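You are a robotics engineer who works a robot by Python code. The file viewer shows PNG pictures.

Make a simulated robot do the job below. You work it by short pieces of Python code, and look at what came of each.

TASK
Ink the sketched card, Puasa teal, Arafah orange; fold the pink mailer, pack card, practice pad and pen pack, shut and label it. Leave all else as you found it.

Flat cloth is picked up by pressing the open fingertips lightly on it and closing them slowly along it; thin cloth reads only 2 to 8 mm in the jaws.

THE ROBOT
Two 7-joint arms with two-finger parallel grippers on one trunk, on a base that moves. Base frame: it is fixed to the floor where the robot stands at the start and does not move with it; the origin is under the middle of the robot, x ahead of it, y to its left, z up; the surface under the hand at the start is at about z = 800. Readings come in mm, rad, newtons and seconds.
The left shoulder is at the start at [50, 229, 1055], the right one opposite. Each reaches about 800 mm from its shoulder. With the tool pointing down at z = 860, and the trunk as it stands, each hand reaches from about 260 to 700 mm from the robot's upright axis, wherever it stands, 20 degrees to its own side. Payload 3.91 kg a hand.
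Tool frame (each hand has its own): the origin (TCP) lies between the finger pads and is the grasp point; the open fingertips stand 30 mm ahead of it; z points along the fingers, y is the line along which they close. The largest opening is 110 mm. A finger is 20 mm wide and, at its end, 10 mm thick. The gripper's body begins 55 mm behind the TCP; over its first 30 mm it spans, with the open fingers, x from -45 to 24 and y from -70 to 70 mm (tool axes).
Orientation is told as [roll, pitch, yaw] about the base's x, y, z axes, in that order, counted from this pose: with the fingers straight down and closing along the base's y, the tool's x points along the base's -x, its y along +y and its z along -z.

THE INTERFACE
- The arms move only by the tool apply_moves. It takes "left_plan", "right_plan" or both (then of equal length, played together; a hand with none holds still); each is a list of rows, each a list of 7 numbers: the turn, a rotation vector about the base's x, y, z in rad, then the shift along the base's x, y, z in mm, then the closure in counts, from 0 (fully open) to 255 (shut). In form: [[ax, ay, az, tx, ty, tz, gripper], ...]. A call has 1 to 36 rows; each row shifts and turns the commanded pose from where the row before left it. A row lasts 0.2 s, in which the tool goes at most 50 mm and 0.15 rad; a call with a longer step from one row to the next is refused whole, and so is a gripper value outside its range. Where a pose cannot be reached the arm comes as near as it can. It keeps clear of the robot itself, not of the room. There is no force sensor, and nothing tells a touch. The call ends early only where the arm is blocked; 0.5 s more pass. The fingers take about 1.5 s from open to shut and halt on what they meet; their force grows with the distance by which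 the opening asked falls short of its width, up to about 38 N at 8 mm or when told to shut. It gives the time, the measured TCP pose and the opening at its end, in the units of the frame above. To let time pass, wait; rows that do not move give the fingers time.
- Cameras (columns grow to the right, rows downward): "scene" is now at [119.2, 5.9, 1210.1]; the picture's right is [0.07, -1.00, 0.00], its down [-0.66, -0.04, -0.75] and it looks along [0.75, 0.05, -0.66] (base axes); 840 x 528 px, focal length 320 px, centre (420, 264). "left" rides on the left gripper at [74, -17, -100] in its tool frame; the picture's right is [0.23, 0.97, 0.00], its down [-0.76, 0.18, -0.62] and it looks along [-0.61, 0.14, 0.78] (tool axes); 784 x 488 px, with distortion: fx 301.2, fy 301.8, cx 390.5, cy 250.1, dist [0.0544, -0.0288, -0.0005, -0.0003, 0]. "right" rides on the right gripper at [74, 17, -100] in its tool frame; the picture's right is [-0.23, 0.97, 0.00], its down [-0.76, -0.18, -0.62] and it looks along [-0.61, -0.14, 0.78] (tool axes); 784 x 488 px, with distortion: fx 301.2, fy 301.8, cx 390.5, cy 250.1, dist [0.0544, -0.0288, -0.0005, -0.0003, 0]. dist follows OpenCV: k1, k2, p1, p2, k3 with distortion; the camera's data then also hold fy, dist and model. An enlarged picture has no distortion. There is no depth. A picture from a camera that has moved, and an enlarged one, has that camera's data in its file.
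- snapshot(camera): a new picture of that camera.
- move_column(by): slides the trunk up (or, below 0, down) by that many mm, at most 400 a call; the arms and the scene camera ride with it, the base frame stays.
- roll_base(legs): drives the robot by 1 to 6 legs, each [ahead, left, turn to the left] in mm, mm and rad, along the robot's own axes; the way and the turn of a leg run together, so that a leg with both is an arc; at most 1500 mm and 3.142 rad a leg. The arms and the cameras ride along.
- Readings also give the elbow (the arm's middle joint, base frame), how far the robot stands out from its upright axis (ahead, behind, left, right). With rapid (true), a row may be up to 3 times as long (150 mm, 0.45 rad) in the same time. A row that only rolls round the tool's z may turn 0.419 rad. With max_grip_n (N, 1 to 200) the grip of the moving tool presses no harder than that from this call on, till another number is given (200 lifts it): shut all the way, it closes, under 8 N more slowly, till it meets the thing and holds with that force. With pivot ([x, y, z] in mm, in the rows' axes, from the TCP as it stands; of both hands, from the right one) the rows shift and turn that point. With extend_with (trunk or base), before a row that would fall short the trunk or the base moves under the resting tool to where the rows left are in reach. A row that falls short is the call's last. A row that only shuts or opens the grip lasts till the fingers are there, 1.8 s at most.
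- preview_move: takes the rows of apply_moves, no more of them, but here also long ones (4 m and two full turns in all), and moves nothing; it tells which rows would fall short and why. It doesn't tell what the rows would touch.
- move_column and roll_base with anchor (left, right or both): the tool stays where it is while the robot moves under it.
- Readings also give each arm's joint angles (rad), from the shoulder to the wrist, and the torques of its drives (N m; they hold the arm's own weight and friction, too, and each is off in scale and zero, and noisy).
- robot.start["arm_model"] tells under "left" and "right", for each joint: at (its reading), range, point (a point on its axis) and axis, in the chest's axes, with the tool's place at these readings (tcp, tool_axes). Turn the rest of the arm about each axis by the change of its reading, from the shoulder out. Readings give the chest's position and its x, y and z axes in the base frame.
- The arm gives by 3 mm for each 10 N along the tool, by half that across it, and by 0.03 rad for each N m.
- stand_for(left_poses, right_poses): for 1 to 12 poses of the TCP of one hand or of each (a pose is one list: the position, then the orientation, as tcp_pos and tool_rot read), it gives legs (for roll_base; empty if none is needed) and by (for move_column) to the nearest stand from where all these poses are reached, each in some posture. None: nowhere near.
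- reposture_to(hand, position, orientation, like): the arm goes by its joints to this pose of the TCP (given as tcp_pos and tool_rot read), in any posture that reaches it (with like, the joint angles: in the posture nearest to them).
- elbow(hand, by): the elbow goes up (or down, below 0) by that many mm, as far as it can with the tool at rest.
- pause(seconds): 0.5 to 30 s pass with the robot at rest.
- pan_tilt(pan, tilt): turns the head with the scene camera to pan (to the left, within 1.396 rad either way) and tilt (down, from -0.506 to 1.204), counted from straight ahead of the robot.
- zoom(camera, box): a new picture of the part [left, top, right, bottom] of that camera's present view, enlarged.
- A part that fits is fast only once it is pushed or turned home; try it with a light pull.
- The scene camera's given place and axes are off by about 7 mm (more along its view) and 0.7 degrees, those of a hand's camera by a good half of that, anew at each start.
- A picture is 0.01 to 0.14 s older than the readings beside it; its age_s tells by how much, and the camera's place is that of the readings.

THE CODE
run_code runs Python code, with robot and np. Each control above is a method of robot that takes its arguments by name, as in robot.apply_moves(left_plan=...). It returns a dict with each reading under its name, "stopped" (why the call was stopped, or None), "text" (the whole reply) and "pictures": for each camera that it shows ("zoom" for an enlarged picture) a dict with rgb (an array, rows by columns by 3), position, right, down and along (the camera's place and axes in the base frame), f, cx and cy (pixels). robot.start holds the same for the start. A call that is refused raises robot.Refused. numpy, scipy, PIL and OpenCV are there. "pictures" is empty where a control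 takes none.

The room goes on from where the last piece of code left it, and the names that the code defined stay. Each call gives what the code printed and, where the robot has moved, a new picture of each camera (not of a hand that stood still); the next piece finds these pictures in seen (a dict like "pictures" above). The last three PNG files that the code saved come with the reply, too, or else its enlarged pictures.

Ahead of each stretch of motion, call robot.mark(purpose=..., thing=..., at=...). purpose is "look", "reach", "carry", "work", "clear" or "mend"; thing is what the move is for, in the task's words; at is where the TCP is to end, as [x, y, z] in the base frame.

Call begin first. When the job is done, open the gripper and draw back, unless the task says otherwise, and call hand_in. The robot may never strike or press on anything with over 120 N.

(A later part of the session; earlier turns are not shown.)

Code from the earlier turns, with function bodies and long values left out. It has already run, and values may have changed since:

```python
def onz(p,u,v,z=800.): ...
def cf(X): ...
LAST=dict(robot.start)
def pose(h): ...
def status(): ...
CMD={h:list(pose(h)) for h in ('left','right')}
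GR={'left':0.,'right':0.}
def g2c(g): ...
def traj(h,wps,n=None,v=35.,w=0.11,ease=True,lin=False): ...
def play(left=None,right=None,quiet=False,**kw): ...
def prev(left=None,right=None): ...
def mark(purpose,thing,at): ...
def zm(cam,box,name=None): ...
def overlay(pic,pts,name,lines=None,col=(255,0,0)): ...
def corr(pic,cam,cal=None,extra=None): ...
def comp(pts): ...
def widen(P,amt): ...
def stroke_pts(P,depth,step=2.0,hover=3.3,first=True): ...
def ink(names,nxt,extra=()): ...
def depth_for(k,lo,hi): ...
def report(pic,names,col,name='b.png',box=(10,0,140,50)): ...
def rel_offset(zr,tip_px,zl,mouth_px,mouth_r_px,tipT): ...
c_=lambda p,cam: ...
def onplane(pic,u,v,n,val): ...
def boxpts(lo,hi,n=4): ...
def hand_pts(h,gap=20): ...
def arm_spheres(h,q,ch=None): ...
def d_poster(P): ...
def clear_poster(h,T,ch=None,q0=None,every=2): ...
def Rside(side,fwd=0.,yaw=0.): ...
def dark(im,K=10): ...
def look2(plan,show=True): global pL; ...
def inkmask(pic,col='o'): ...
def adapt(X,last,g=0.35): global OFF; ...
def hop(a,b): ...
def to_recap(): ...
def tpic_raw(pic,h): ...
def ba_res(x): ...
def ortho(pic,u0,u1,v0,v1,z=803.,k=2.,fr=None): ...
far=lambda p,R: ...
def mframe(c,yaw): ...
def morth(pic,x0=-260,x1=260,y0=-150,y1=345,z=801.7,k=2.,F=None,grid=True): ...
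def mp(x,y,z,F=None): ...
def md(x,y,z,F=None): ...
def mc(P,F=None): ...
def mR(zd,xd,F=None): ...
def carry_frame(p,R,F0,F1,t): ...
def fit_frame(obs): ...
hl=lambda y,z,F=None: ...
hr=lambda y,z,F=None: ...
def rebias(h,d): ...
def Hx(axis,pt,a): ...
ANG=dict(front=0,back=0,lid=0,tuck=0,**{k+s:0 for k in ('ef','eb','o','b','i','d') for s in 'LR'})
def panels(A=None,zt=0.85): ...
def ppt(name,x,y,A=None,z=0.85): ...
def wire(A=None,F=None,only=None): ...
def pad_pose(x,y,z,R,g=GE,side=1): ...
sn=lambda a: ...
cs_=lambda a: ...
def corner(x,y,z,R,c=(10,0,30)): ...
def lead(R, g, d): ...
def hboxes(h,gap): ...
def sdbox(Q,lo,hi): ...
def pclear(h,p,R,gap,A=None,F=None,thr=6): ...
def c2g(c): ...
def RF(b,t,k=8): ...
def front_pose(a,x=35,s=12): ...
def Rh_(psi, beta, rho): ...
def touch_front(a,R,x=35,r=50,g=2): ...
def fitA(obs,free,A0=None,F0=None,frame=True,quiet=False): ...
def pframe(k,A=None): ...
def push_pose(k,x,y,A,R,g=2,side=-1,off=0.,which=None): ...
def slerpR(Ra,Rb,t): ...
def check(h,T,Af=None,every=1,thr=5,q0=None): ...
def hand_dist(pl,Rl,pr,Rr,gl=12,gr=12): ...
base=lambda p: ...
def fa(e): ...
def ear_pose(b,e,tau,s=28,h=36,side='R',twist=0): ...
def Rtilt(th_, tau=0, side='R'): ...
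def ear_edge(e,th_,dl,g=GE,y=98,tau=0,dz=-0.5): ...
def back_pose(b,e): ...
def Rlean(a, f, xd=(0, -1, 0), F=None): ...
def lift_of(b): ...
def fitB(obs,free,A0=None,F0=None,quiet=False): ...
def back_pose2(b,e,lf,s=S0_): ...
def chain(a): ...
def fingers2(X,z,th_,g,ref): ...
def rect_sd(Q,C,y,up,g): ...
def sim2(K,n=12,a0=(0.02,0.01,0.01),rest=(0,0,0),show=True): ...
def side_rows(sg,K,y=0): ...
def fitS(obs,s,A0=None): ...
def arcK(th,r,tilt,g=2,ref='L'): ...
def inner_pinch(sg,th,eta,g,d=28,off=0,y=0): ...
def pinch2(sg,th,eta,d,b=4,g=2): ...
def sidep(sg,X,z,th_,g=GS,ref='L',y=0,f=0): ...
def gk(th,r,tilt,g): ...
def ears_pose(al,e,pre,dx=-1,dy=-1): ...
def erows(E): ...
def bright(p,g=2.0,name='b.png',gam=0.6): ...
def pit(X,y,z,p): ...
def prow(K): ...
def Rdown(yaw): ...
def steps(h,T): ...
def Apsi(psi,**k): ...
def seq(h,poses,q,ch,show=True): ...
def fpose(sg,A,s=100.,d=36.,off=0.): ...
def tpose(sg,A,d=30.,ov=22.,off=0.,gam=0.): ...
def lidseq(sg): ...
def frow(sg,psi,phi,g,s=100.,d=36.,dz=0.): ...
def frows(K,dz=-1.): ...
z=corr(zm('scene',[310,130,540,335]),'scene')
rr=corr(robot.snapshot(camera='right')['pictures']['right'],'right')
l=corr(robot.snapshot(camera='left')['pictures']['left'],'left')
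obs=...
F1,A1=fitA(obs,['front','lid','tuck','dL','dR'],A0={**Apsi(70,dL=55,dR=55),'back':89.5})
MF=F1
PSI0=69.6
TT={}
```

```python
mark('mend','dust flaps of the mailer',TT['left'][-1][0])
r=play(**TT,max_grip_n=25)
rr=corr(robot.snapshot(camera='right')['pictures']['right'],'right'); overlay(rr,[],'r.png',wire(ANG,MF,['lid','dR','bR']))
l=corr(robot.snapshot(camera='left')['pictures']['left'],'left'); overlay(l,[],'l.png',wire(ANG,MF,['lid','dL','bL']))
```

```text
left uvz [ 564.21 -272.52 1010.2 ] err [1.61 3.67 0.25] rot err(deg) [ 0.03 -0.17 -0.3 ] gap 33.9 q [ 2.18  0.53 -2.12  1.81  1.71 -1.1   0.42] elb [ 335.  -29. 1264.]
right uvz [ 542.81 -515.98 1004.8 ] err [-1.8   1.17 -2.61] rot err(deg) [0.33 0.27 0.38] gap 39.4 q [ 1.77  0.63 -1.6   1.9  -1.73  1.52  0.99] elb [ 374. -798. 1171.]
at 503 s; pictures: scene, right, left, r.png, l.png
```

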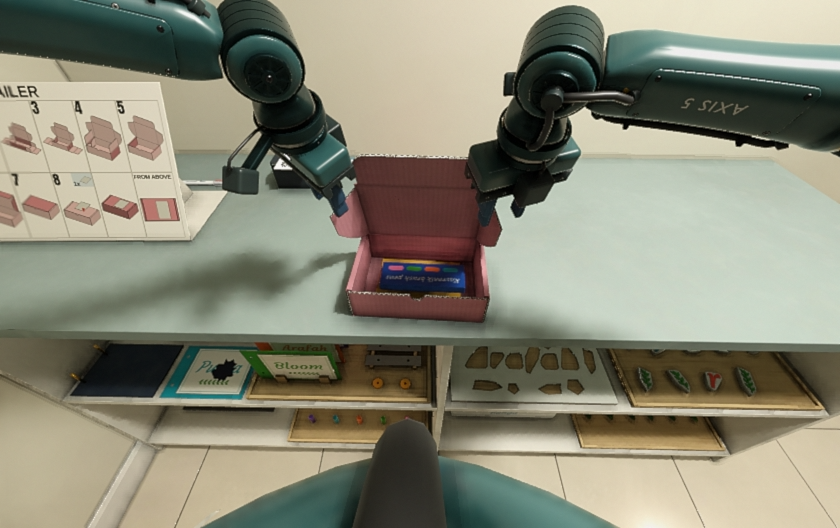

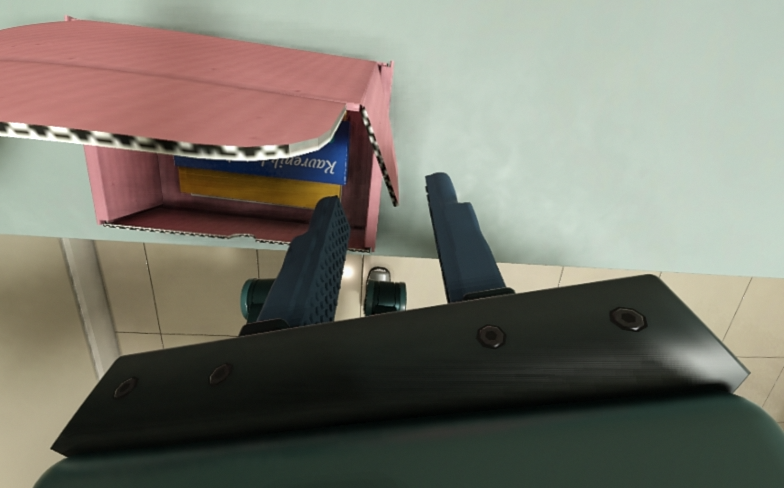

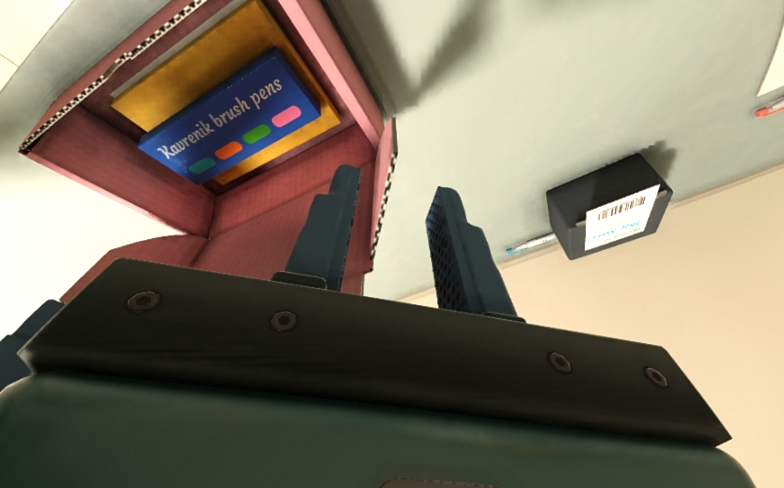

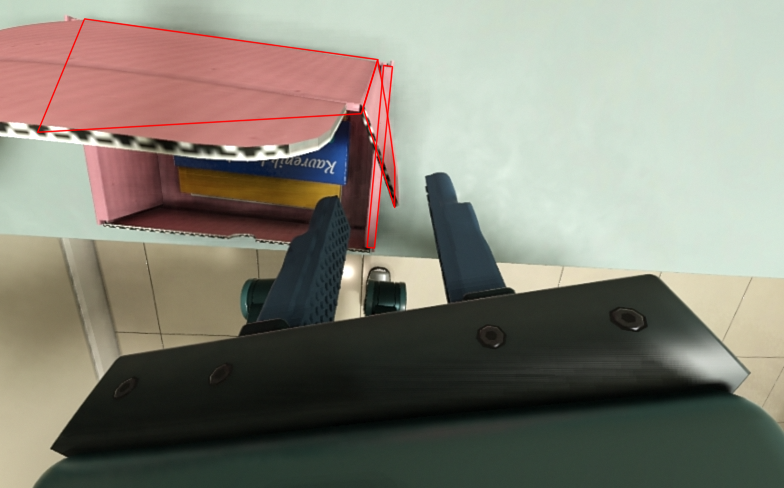

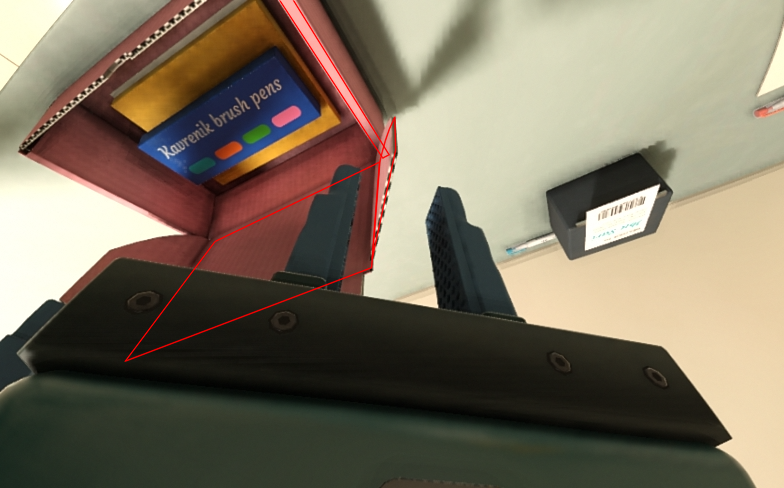

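```python
FS,FD=103.,40.
PH0={'left':50.,'right':70.}
mark('mend','dust flaps of the mailer',frow(-1,PSI0,50,30,FS,FD)[0])
TT={h:[frow(sg,PSI0,PH0[h],g,s_,d_) for g,s_,d_ in ((30,128,41),(22,113,40),(16,FS,FD),(0,FS,FD),(0,FS,FD),(0,FS,FD))] for h,sg in (('left',-1),('right',1))}
r=play(**TT,max_grip_n=25)
ACT={}
for h,sg in (('left',-1),('right',1)):
    p_,R_=fpose(sg,Apsi(PSI0,dL=PH0[h],dR=PH0[h]),FS,FD); e=R_.T@(pose(h)[0]-p_); ACT[h]=(FS-e[2],FD-sg*e[0]*1); print(h,e.round(1),ACT[h])
ok=all(1.2<LAST[h+'_finger_gap']<3.5 for h in ACT)
if ok:
    fr=np.array([.1,.28,.46,.64,.82,.95,1,1,1,1,1,1,1]); ps=[69.6,69.6,69.6,69.6,69.4,68.5,66,61,55,49,43,38,36]
    TT={h:[frow(sg,a,PH0[h]+(93.5-PH0[h])*f_,0,*ACT[h],dz=-1.2) for a,f_ in zip(ps,fr)]+[frow(sg,36,89.5,0,*ACT[h],dz=-1.2)] for h,sg in (('left',-1),('right',1))}
    print(steps('left',TT['left']),steps('right',TT['right'])); r=prev(**TT)
    if 'every' in r['text']:
        mark('work','dust flaps and lid of the mailer',TT['left'][-1][0])
        r=play(**TT,max_grip_n=25)
z=corr(zm('scene',[310,130,540,335]),'scene'); overlay(z,[],'z1.png',wire(Apsi(36,dL=89.5,dR=89.5),MF,['front','lid','tuck','dR','dL']))
```

```text
left uvz [ 577.86 -276.34  978.8 ] err [ 2.25  1.66 -0.83] rot err(deg) [-0.37  0.15 -0.43] gap 2.1 q [ 2.13  0.5  -2.15  1.76  1.68 -1.04  0.41] elb [ 347.  -42. 1252.]
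right uvz [ 557.14 -516.56  973.6 ] err [-0.87  0.67 -3.6 ] rot err(deg) [0.51 0.09 0.37] gap 2.1 q [ 1.75  0.62 -1.66  1.86 -1.77  1.45  0.97] elb [ 379. -797. 1157.]
left [-0.2  2.5  1.5] (np.float64(101.46846859509249), np.float64(39.79435506307953))
right [-1.8 -1.3  3.1] (np.float64(99.93742981932762), np.float64(41.760916242674746))
(14.4, 0.137) (14.3, 0.105)
every row is in reach
left uvz [ 520.57 -301.11  910.4 ] err [ 0.75 -0.3   0.87] rot err(deg) [ 0.15 -1.25 -0.13] gap 2.0 q [ 1.83  0.49 -2.23  2.24  0.41 -1.32  2.07] elb [ 377.  -41. 1182.]
right uvz [ 510.29 -501.38  908.5 ] err [-0.31  0.33  1.46] rot err(deg) [-0.02 -0.61  0.45] gap 1.8 q [ 1.56  0.57 -1.96  2.26 -2.75  1.58  1.93] elb [ 390. -779. 1108.]
at 508 s; pictures: scene, right, left, z1.png
```

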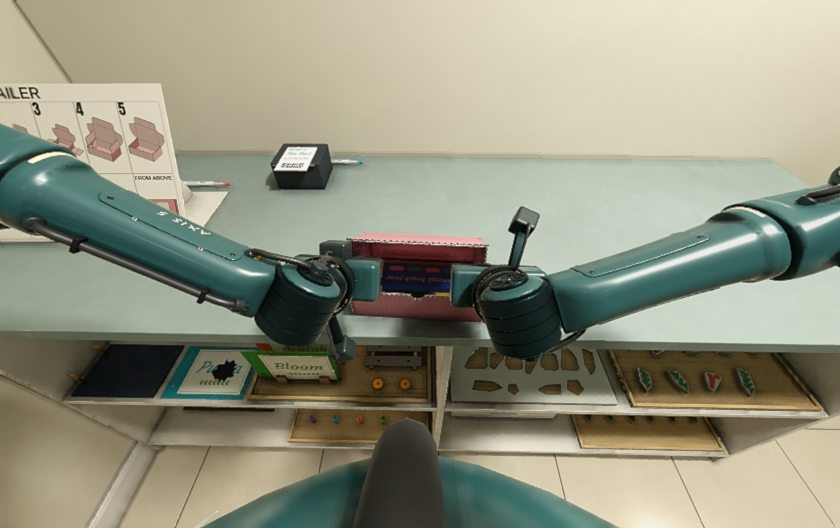

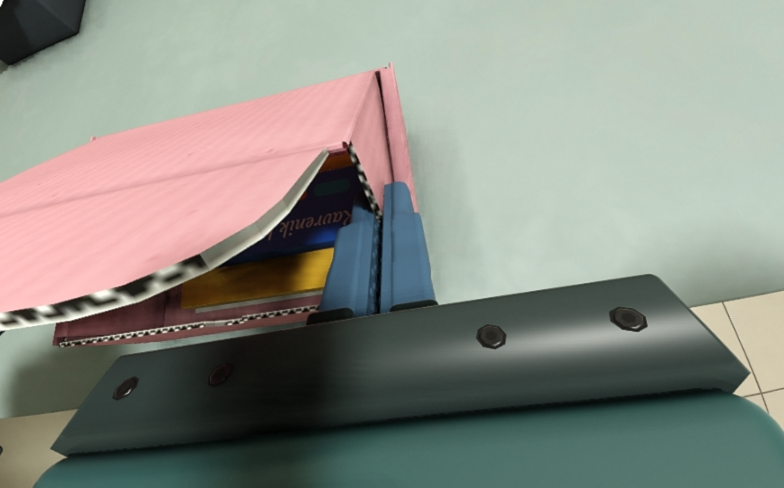

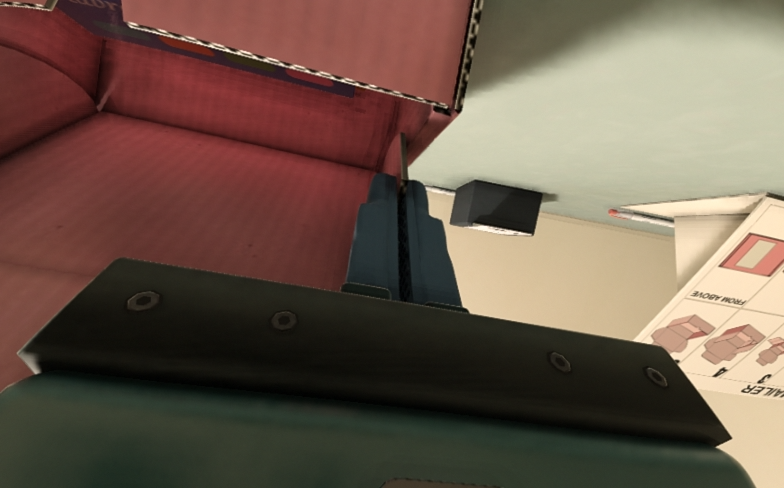

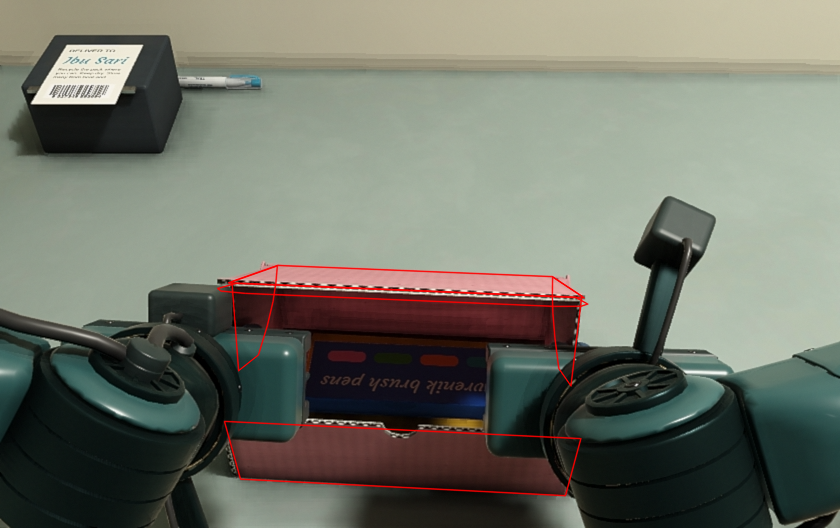

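```python
ANG.update(Apsi(36,dL=88,dR=89,tuck=-1.5))
def hold(Xb,zb,g=57,lam=66,y=0):
    R=Rlean(-lam,0); c=np.array([0,(g/2+10),30.]); 
    assert (R@c)[2]<(R@np.array([0,0,30.]))[2]
    return mp(-Xb,y,zb)-R@c,R
p_,R_=CMD['left']; ph,Rh=hold(135,75)
mark('reach','left wall and lid of the mailer',hold(109,62)[0])
r=play(left=[(p_,R_,g2c(12))],quiet=True,max_grip_n=25); print(LAST['left_finger_gap'])
W_=[(p_-R_[:,2]*26+md(-1,0,-2),R_,12),(p_-R_[:,2]*28+md(-32,0,-2),slerpR(R_,Rh,0.05),20),(mp(-175,-45,118),slerpR(R_,Rh,0.5),50),(ph+md(-12,-6,0),slerpR(R_,Rh,0.9),57),(ph,Rh,57)]
T=traj('left',W_,v=20,w=0.13); print(len(T),steps('left',T)); check('left',T,thr=8); r=prev(left=T+[(*hold(109,60),0.)])
```

```text
12.2
15 (22.0, 0.125)
0 [-101.  -68.  117.] [ 1.85  0.5  -2.21  2.29  0.45 -1.34  2.07] e 0.0 elb z 1185 {'f+:dL': 4.2, 'f-:dL': 5.6} hands 81
1 [-103.  -79.  123.] [ 1.87  0.52 -2.21  2.33  0.47 -1.36  2.07] e 0.0 elb z 1190 {'f+:dL': 8.0, 'f-:dL': 6.2} hands 83
2 [-125.  -80.  124.] [ 1.9   0.63 -2.25  2.36  0.44 -1.26  2.03] e 0.0 elb z 1192 {'f-:dL': 6.4} hands 107
3 [-140.  -79.  124.] [ 1.94  0.75 -2.27  2.37  0.45 -1.09  1.97] e 0.0 elb z 1192 {} hands 126
4 [-152.  -74.  123.] [ 1.98  0.86 -2.3   2.33  0.53 -0.88  1.88] e 0.0 elb z 1192 {} hands 143
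5 [-162.  -67.  121.] [ 2.04  0.92 -2.35  2.27  0.65 -0.66  1.77] e 0.0 elb z 1196 {} hands 159
6 [-170.  -58.  119.] [ 2.12  0.92 -2.46  2.18  0.84 -0.43  1.63] e 0.0 elb z 1209 {} hands 174
7 [-174.  -50.  118.] [ 2.16  0.9  -2.54  2.08  1.28 -0.25  1.26] e 0.0 elb z 1218 {} hands 181
8 [-175.  -43.  118.] [ 1.97  1.   -2.3   1.98  1.83 -0.36  0.65] e 0.0 elb z 1177 {} hands 179
9 [-173.  -34.  119.] [ 1.78  1.03 -2.07  1.87  2.11 -0.5   0.37] e 0.0 elb z 1147 {} hands 177
10 [-170.  -25.  120.] [ 1.62  1.02 -1.89  1.76  2.29 -0.64  0.21] e 0.0 elb z 1122 {} hands 175
11 [-166.  -16.  122.] [ 1.52  0.98 -1.77  1.63  2.43 -0.76  0.1 ] e 0.0 elb z 1105 {} hands 173
12 [-161.   -8.  122.] [ 1.45  0.92 -1.7   1.51  2.56 -0.89  0.02] e 0.0 elb z 1092 {} hands 171
13 [-153.   -2.  122.] [ 1.39  0.85 -1.66  1.39  2.66 -1.   -0.03] e 0.0 elb z 1079 {} hands 167
14 [-147.    0.  122.] [ 1.37  0.82 -1.64  1.33  2.71 -1.06 -0.05] e 0.0 elb z 1073 {} hands 164
every row is in reach
at 509 s; pictures: scene, left
```

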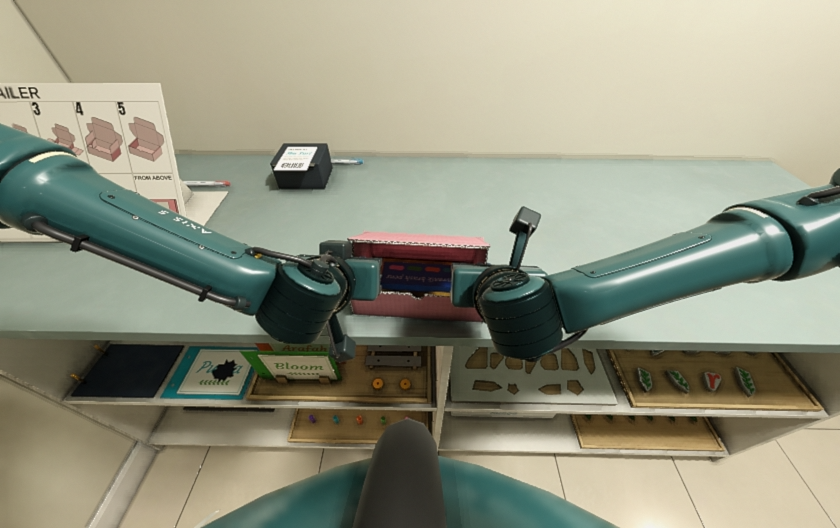

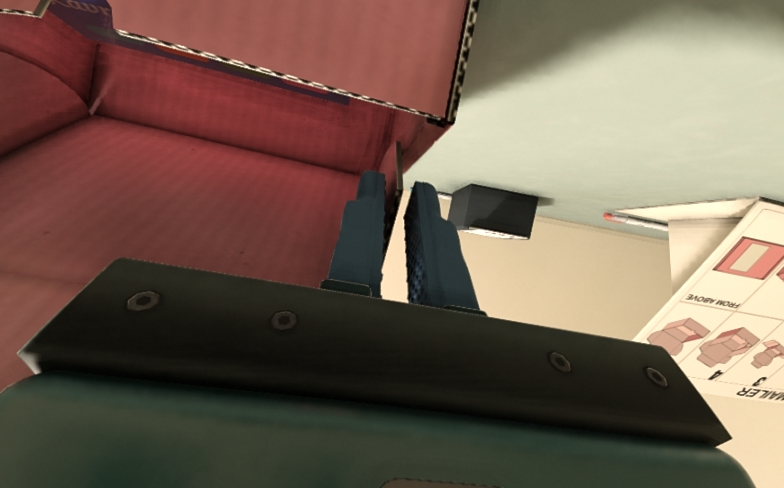

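```python
r=play(left=T,max_grip_n=200)
l=corr(robot.snapshot(camera='left')['pictures']['left'],'left'); overlay(l,[],'l.png',wire(ANG,MF,['lid','dL','bL','oL','tuck','front']))
z=corr(zm('scene',[310,130,540,335]),'scene'); overlay(z,[],'z1.png',wire(ANG,MF,['front','lid','tuck','dR','dL','bL']))
```

```text
left uvz [ 579.42 -256.28  921.3 ] err [ 0.33  1.02 -1.07] rot err(deg) [-0.08 -0.51  0.29] gap 56.3 q [ 1.29  0.82 -1.52  1.33  2.62 -1.07 -0.01] elb [ 316.   41. 1057.]
at 512 s; pictures: scene, left, l.png, z1.png
```

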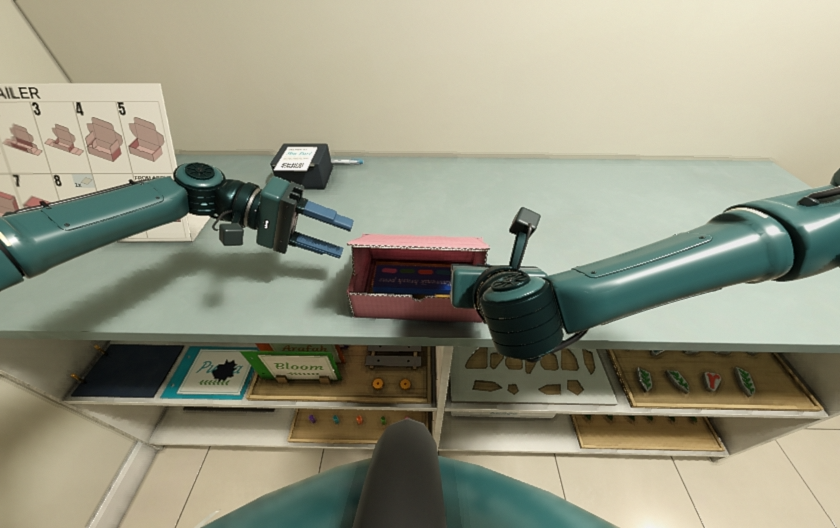

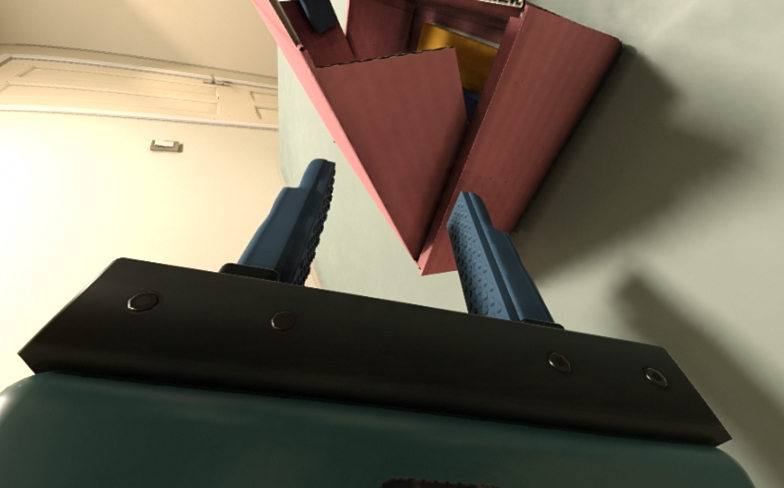

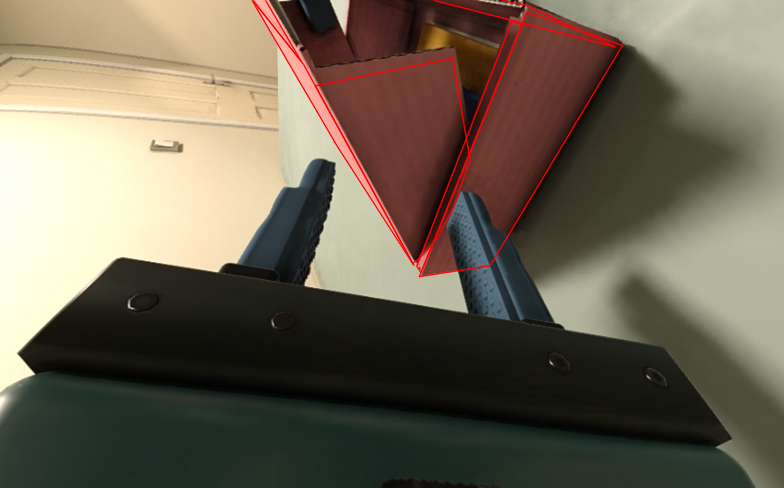

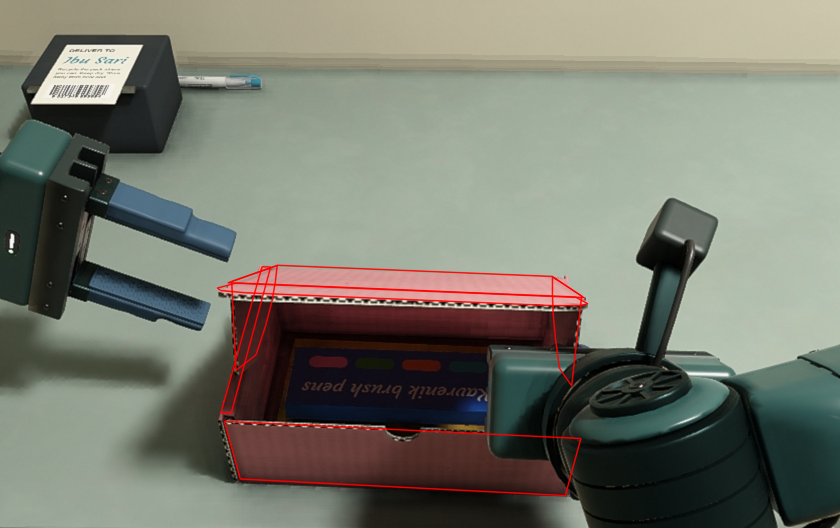

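```python
zi=corr(zm('scene',[340,225,470,325]),'scene'); bright(zi,1.8,'z1.png',0.7)
zl=corr(zm('left',[260,0,640,290]),'left'); bright(zl,1.4,'z2.png',0.8)
rr=corr(robot.snapshot(camera='right')['pictures']['right'],'right'); overlay(rr,[],'r.png',wire(ANG,MF,['lid','dR','bR','bL','front']))
status(); print(cf(pose('right')[0]-CMD['right'][0]))
```

```text
t 512.3 stop None stand [  60.95 -406.91] 1.2 chest z 1119.4
left uvz [ 579.42 -256.28  921.3 ] z [-0.03 -0.91 -0.41] y [ 0.02  0.41 -0.91] gap 56.3 q [ 1.29  0.82 -1.52  1.33  2.62 -1.07 -0.01] elb [ 316.41   40.59 1057.2 ]
right uvz [ 509.87 -501.54  907.1 ] z [ 0.81 -0.03 -0.58] y [-0.03 -1.    0.  ] gap 1.9 q [ 1.56  0.57 -1.96  2.27 -2.75  1.57  1.93] elb [ 390.03 -780.64 1112.  ]
[-0.73  0.18  0.06]
at 512 s; pictures: z1.png, z2.png, r.png
```

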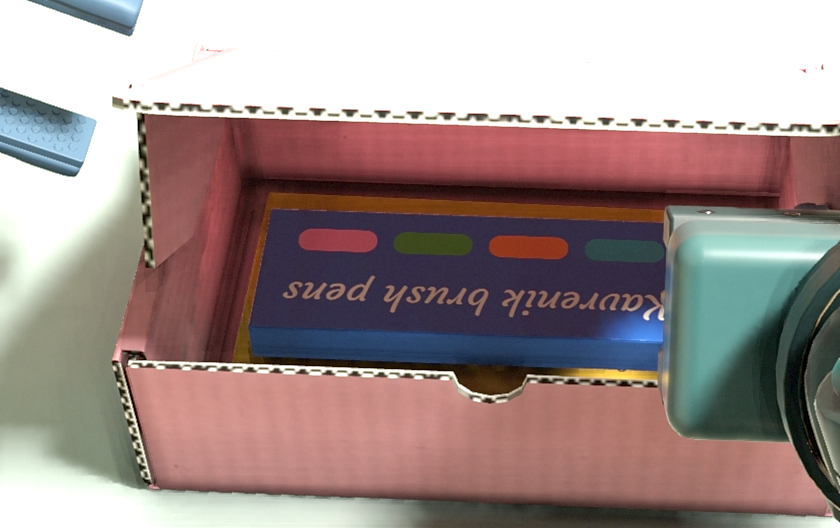

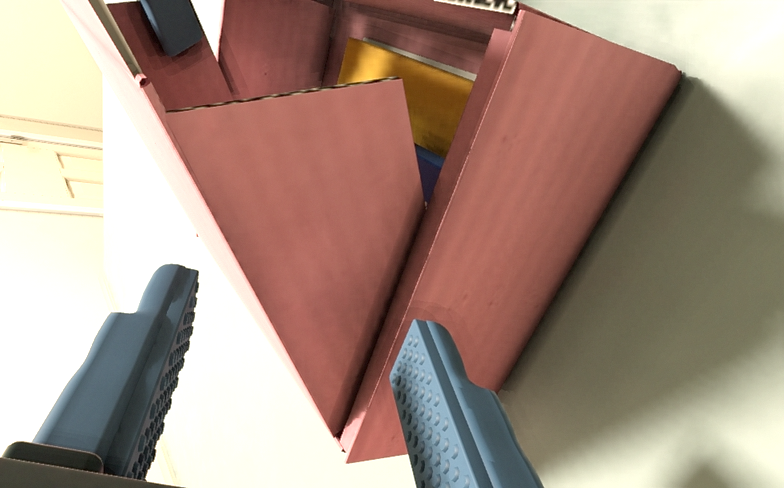

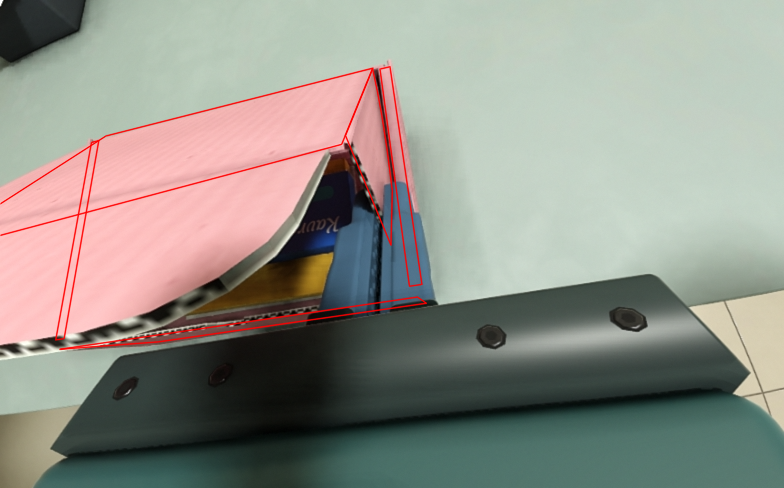

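```python
obs=[(zi,(151,487),'floor',(-112.3,-73.2,0.5)),(zi,(114,362),'oL',(-176.8,-73.2,0.85)),(zi,(130,364),'front',(-108,-136.8,0.85)),(zi,(149,266),'dL',(-156.2,251,0.85)),(zi,(456,377),'front',(-13,-136.8,0.85)),
 (zl,(681,72),'floor',(-112.3,-73.2,0.8)),(zl,(520,10),'oL',(-176.8,-73.2,0.0)),(zl,(347,462),'oL',(-176.8,73.2,0.0)),(zl,(402,78),'dL',(-156.2,251,0.0)),(zl,(167,111),'dL',(-100.2,269,0.0)),(zl,(141,80),'lid',(-100.2,276.8,0.85)),
 (rr,(389,63),'oR',(176.8,73.2,0.0)),(rr,(349,146),'lid',(100.2,276.8,0.85)),(z,(571,496),'floor',(112.3,-73.2,0.5)),(z,(400,299),'tuck',(0,336.8,0.85))]
F1,A1=fitA(obs,['front','back','lid','tuck'],A0=Apsi(35,dL=88,dR=89))
print(180-A1['back']-A1['lid'])
print('pad',mc(onz(zi,268,194,813),F1),'pack',mc(onz(zi,270,210,828),F1),mc(onz(zi,249,326,828),F1))
overlay(zl,[],'z2.png',wire(A1,F1,['lid','dL','bL','oL','tuck','front']))
```

```text
centre [ 572.1 -405. ] yaw -1.8 {'front': np.float64(87.8), 'back': np.float64(92.2), 'lid': np.float64(51.8), 'tuck': np.float64(-3.3)} res [-2.6  0.3  5.8 -3.3  0.1  0.4  1.9  2.5 -6.5 -0.9  1.1 -3.5  1.3  0.1 -3.1  0.8 -1.2 -5.1 -1.9  6.8  3.6 -0.3  0.9 -4.  -1.2  1.4  3.7 -0.5  3.   0.1]
36.04008739867328
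pad [-89.3   49.87  13.  ] pack [-83.99  27.24  28.  ] [-83.5  -26.55  28.  ]
at 512 s; pictures: z2.png
```

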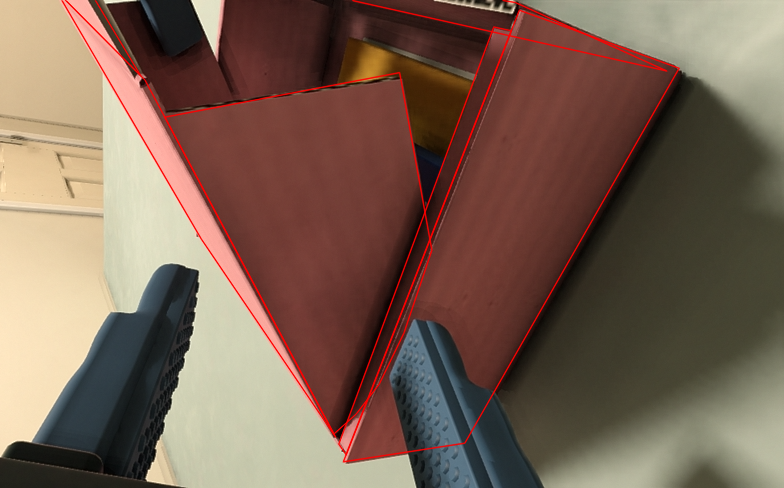

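```python
MF=F1; ANG.update({k:float(v) for k,v in A1.items()})
T=[(*hold(X_,z_),g2c(57)) for X_,z_ in ((126,74.5),(115,73.5),(110,72),(109.5,67),(109.5,62))]
mark('work','left wall and lid of the mailer',T[-1][0])
r=play(left=T,max_grip_n=200)
zl=corr(zm('left',[280,90,560,270]),'left'); bright(zl,1.4,'z2.png',0.8)
zi=corr(zm('scene',[320,205,450,325]),'scene'); bright(zi,1.2,'z1.png',0.8)
print(cf(pose('right')[0]-CMD['right'][0]))
```

```text
left uvz [ 577.05 -281.48  913.2 ] err [1.15 2.38 3.83] rot err(deg) [ 0.09 -0.52  0.19] gap 55.7 q [ 1.21  0.79 -1.41  1.37  2.51 -1.02  0.08] elb [ 321.   34. 1036.]
[-0.73  0.18  0.06]
at 514 s; pictures: scene, left, z2.png, z1.png
```

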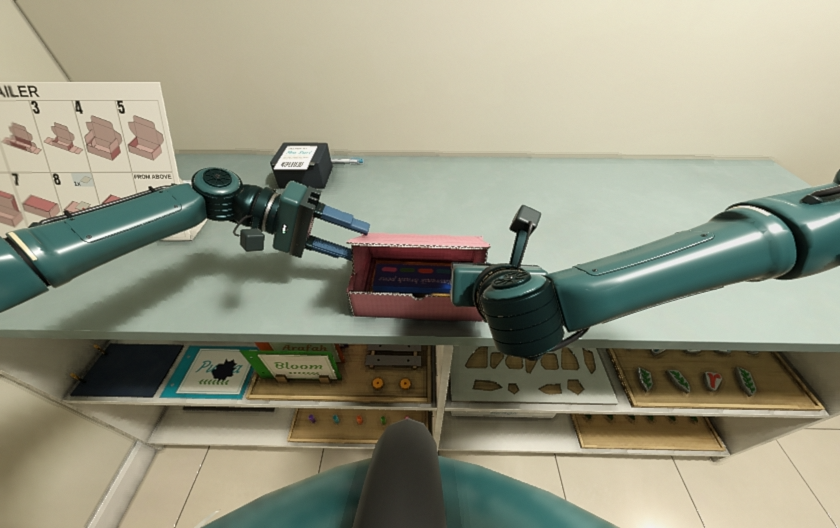

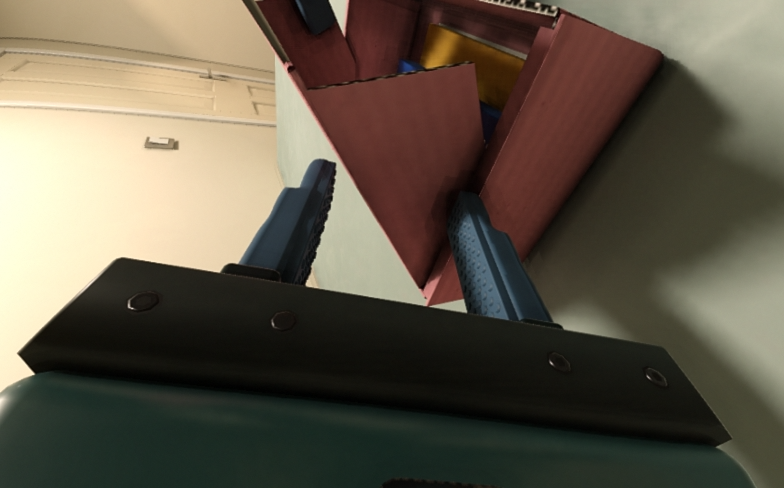

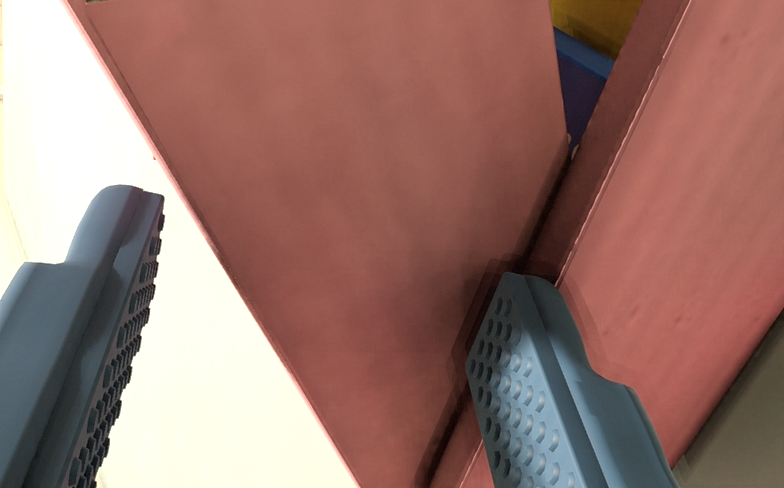

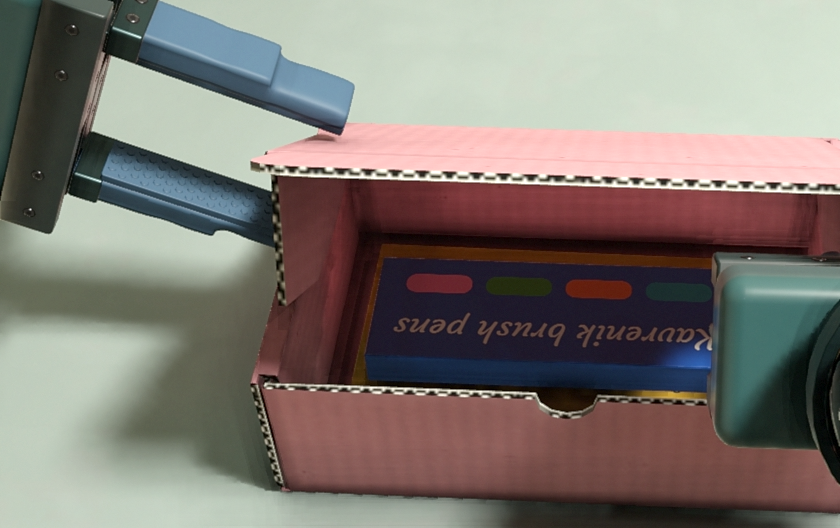

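```python
mark('clear','dust flaps of the mailer',CMD['right'][0])
r=play(left=[(*hold(109.5,60),g2c(57))]*2,quiet=False,max_grip_n=200)
p_,R_=CMD['right']
r=play(right=[(p_,R_,g2c(11))],max_grip_n=25)
zl=corr(zm('left',[240,0,680,310]),'left'); overlay(zl,[],'z2.png',wire(ANG,MF,['lid','dL','bL','oL','tuck','front']))
zi=corr(zm('scene',[320,205,520,335]),'scene'); overlay(zi,[],'z1.png',wire(ANG,MF,['lid','dL','dR','tuck','front']))
```

```text
left uvz [ 577.07 -281.38  912.8 ] err [1.16 2.48 5.43] rot err(deg) [-0.02 -0.52  0.19] gap 55.2 q [ 1.21  0.79 -1.41  1.37  2.51 -1.02  0.08] elb [ 320.   34. 1039.]
right uvz [ 509.18 -503.17  904.7 ] err [-1.43 -1.45 -2.34] rot err(deg) [ 0.27 -0.1   0.65] gap 11.2 q [ 1.57  0.57 -1.96  2.27 -2.74  1.57  1.93] elb [ 389. -783. 1105.]
at 515 s; pictures: scene, right, z2.png, z1.png
```

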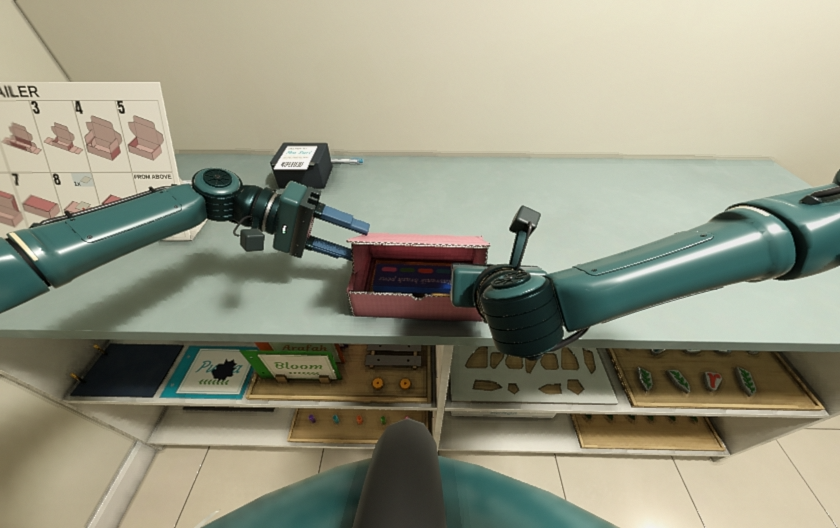

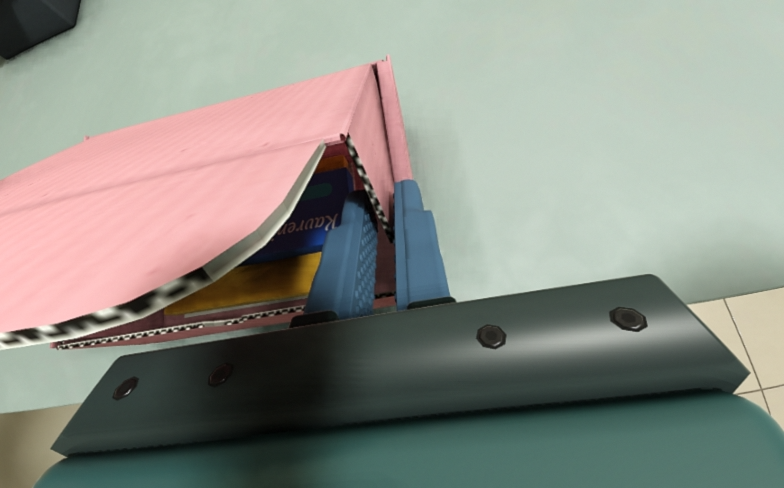

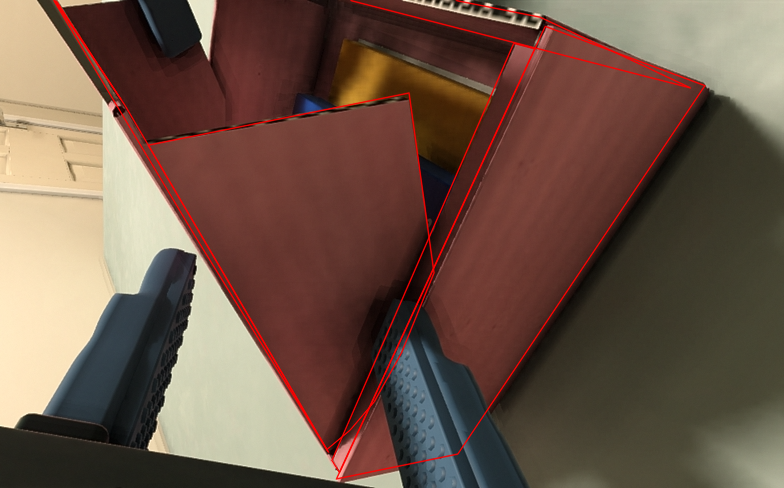

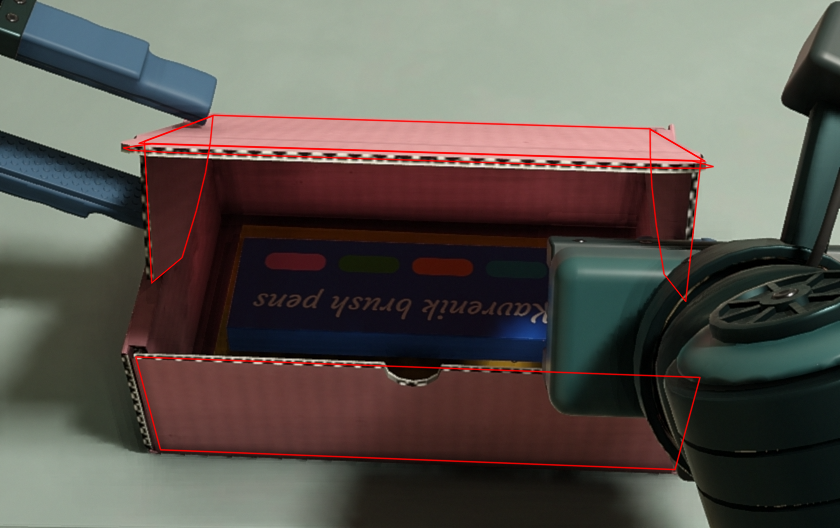

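```python
PP=25.
def RP(p=PP): return mR((0,sn(p),-cs_(p)),(0,cs_(p),sn(p)))
def tipP(X,Y,z,p): R=RP(p); return mp(X,Y,z)-30*R[:,2],R
def pin(psi,tau,off=0.,ov=15.,p=PP,X=0.):
    A=Apsi(psi,tuck=tau); R=RP(p)
    if tau-psi<p: c=mp(*ppt('tuck',X,336.8,A,-0.3))+(ov-10)*R[:,0]
    else: c=mp(*ppt('tuck',X,336.8-ov,A,-0.3))-10*R[:,0]
    return c-(30+off)*R[:,2],R
p_,R_=CMD['right']
W_=[(p_-R_[:,2]*25+md(0,0,-1),R_,11),(p_-R_[:,2]*27+md(30,0,1),R_,8),(*tipP(135,-62,160,40),0),(*tipP(90,-82,207,28),0),(*tipP(25,-88,204,PP),0),(*pin(36,-2,off=9),0)]
T=traj('right',W_,v=22,w=0.11); print(len(T),steps('right',T)); q=check('right',T,thr=12)
PK_=[(36,0),(35.7,8),(35.5,16),(35.5,26),(35.5,37),(35.3,48),(35,59),(34,70),(32.5,80),(31,89),(29.3,96),(27.8,101),(26.3,105),(23.5,106),(21,104.5)]
T2=[(*pin(*k),255.) for k in PK_]; print()
q=check('right',T2,Af=lambda i:Apsi(PK_[i][0],tuck=PK_[i][1]),thr=8,q0=q,every=2); r=prev(right=T+T2)
```

```text
14 (25.6, 0.087)
0 [ 98. -71. 115.] [ 1.58  0.56 -1.94  2.3  -2.71  1.62  1.94] e 0.0 elb z 1111 {'f+:dR': 1.7, 'f-:dR': 7.3} hands 150
1 [103. -79. 122.] [ 1.59  0.58 -1.93  2.34 -2.7   1.64  1.94] e 0.0 elb z 1115 {'f+:dR': 6.8, 'f-:dR': 2.1} hands 161
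2 [128. -80. 124.] [ 1.61  0.67 -1.95  2.39 -2.72  1.6   1.92] e 0.0 elb z 1119 {} hands 182
3 [132. -81. 137.] [ 1.66  0.72 -1.9   2.4  -2.57  1.55  1.85] e 0.0 elb z 1131 {} hands 188
4 [134. -81. 162.] [ 1.73  0.75 -1.81  2.39 -2.36  1.52  1.77] e 0.0 elb z 1150 {} hands 198
5 [135. -81. 185.] [ 1.79  0.77 -1.73  2.35 -2.16  1.51  1.68] e 0.0 elb z 1164 {} hands 209
6 [127. -85. 205.] [ 1.83  0.74 -1.67  2.31 -2.01  1.53  1.64] e 0.0 elb z 1177 {} hands 209
7 [111. -91. 224.] [ 1.87  0.68 -1.62  2.25 -1.87  1.56  1.62] e 0.0 elb z 1189 {} hands 202
8 [ 93. -96. 233.] [ 1.88  0.61 -1.58  2.18 -1.77  1.59  1.62] e 0.0 elb z 1197 {} hands 191
9 [ 74. -98. 233.] [ 1.88  0.55 -1.58  2.14 -1.74  1.59  1.64] e 0.0 elb z 1200 {} hands 176
10 [ 53. -99. 233.] [ 1.88  0.47 -1.57  2.09 -1.72  1.6   1.67] e 0.0 elb z 1202 {} hands 160
11 [  30. -100.  232.] [ 1.87  0.39 -1.57  2.03 -1.71  1.6   1.68] e 0.0 elb z 1203 {} hands 143
12 [  10. -102.  227.] [ 1.86  0.33 -1.57  1.99 -1.71  1.6   1.71] e 0.0 elb z 1203 {'f+:tuck': 11.4, 'f-:tuck': 11.4} hands 128
13 [  -0. -102.  223.] [ 1.86  0.29 -1.58  1.96 -1.72  1.6   1.72] e 0.0 elb z 1201 {'f+:tuck': 8.0, 'f-:tuck': 8.0} hands 120

0 [  -0. -100.  213.] [ 1.84  0.29 -1.6   1.97 -1.74  1.58  1.72] e 0.0 elb z 1196 {'f+:tuck': -0.3, 'f-:tuck': -0.3} hands 113
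2 [   0. -109.  197.] [ 1.82  0.29 -1.62  2.   -1.78  1.57  1.77] e 0.0 elb z 1189 {'f+:tuck': -0.0, 'f-:tuck': -0.0} hands 112
4 [   0. -113.  176.] [ 1.78  0.28 -1.66  2.02 -1.82  1.55  1.81] e 0.0 elb z 1179 {'f+:tuck': 0.2, 'f-:tuck': 0.2} hands 108
6 [  -0. -109.  152.] [ 1.74  0.28 -1.7   2.02 -1.88  1.52  1.82] e 0.0 elb z 1166 {'f+:tuck': 0.3, 'f-:tuck': 0.3} hands 103
8 [   0. -102.  131.] [ 1.71  0.28 -1.74  2.   -1.93  1.49  1.81] e 0.0 elb z 1155 {'f+:tuck': 0.3, 'f-:tuck': 0.3} hands 100
10 [  0. -93. 116.] [ 1.68  0.27 -1.77  1.97 -1.97  1.46  1.8 ] e 0.0 elb z 1146 {'f+:tuck': 0.3, 'f-:tuck': 0.3} hands 97
12 [  0. -88. 107.] [ 1.67  0.27 -1.78  1.95 -1.99  1.44  1.79] e 0.0 elb z 1141 {'f+:tuck': 0.3, 'f-:tuck': 0.3} hands 88
14 [  0. -89.  94.] [ 1.64  0.27 -1.81  1.95 -2.02  1.43  1.8 ] e 0.0 elb z 1134 {'f+:front': 1.2, 'f-:front': 1.2, 'f+:tuck': 0.3, 'f-:tuck': 0.3} hands 85
every row is in reach
at 515 s; pictures: scene
```

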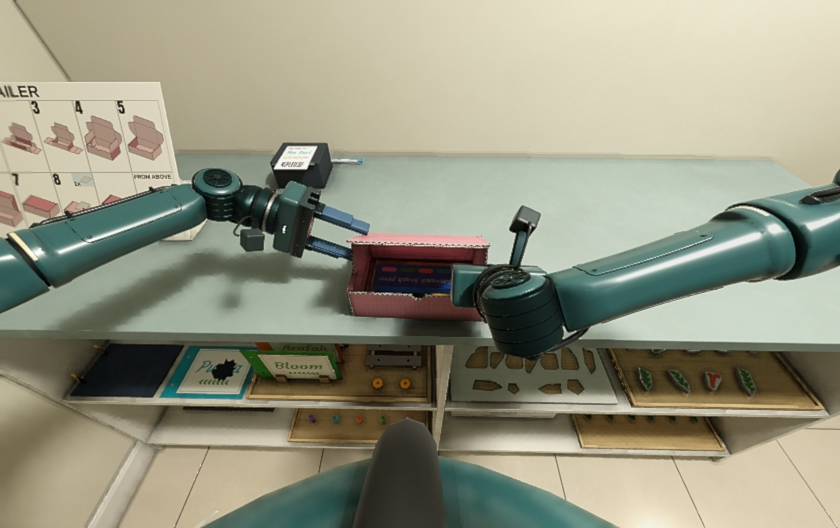

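```python
T0=[(p_-R_[:,2]*d_+md(1.5,0,0),R_,g2c(11)) for d_ in (10,24,31)]
sv=(CMD['right'],GR['right']); CMD['right']=[T0[-1][0],R_]
W_=[(p_-R_[:,2]*31+md(30,0,3),R_,7),(*tipP(135,-62,160,40),0),(*tipP(90,-82,207,28),0),(*tipP(25,-88,204,PP),0),(*pin(36,-2,off=9),0)]
T=T0+traj('right',W_,v=24,w=0.11); CMD['right']=sv[0]
print(len(T),steps('right',T)); r=prev(right=T)
if 'every' in r['text']:
    mark('reach','tuck flap of the mailer',T[-1][0]); r=play(right=T,max_grip_n=25)
zi=corr(zm('scene',[320,165,520,335]),'scene'); overlay(zi,[],'z1.png',wire(ANG,MF,['lid','dL','dR','tuck','front']))
rr=corr(robot.snapshot(camera='right')['pictures']['right'],'right'); overlay(rr,[],'r.png',wire(ANG,MF,['lid','tuck','bR','bL']))
```

```text
15 (27.1, 0.099)
every row is in reach
right uvz [ 467.95 -401.75 1021.4 ] err [-1.97  0.08 -1.8 ] rot err(deg) [0.32 0.18 0.14] gap 0.0 q [ 1.87  0.3  -1.6   1.98 -1.71  1.58  1.73] elb [ 407. -698. 1206.]
at 519 s; pictures: scene, right, z1.png, r.png
```

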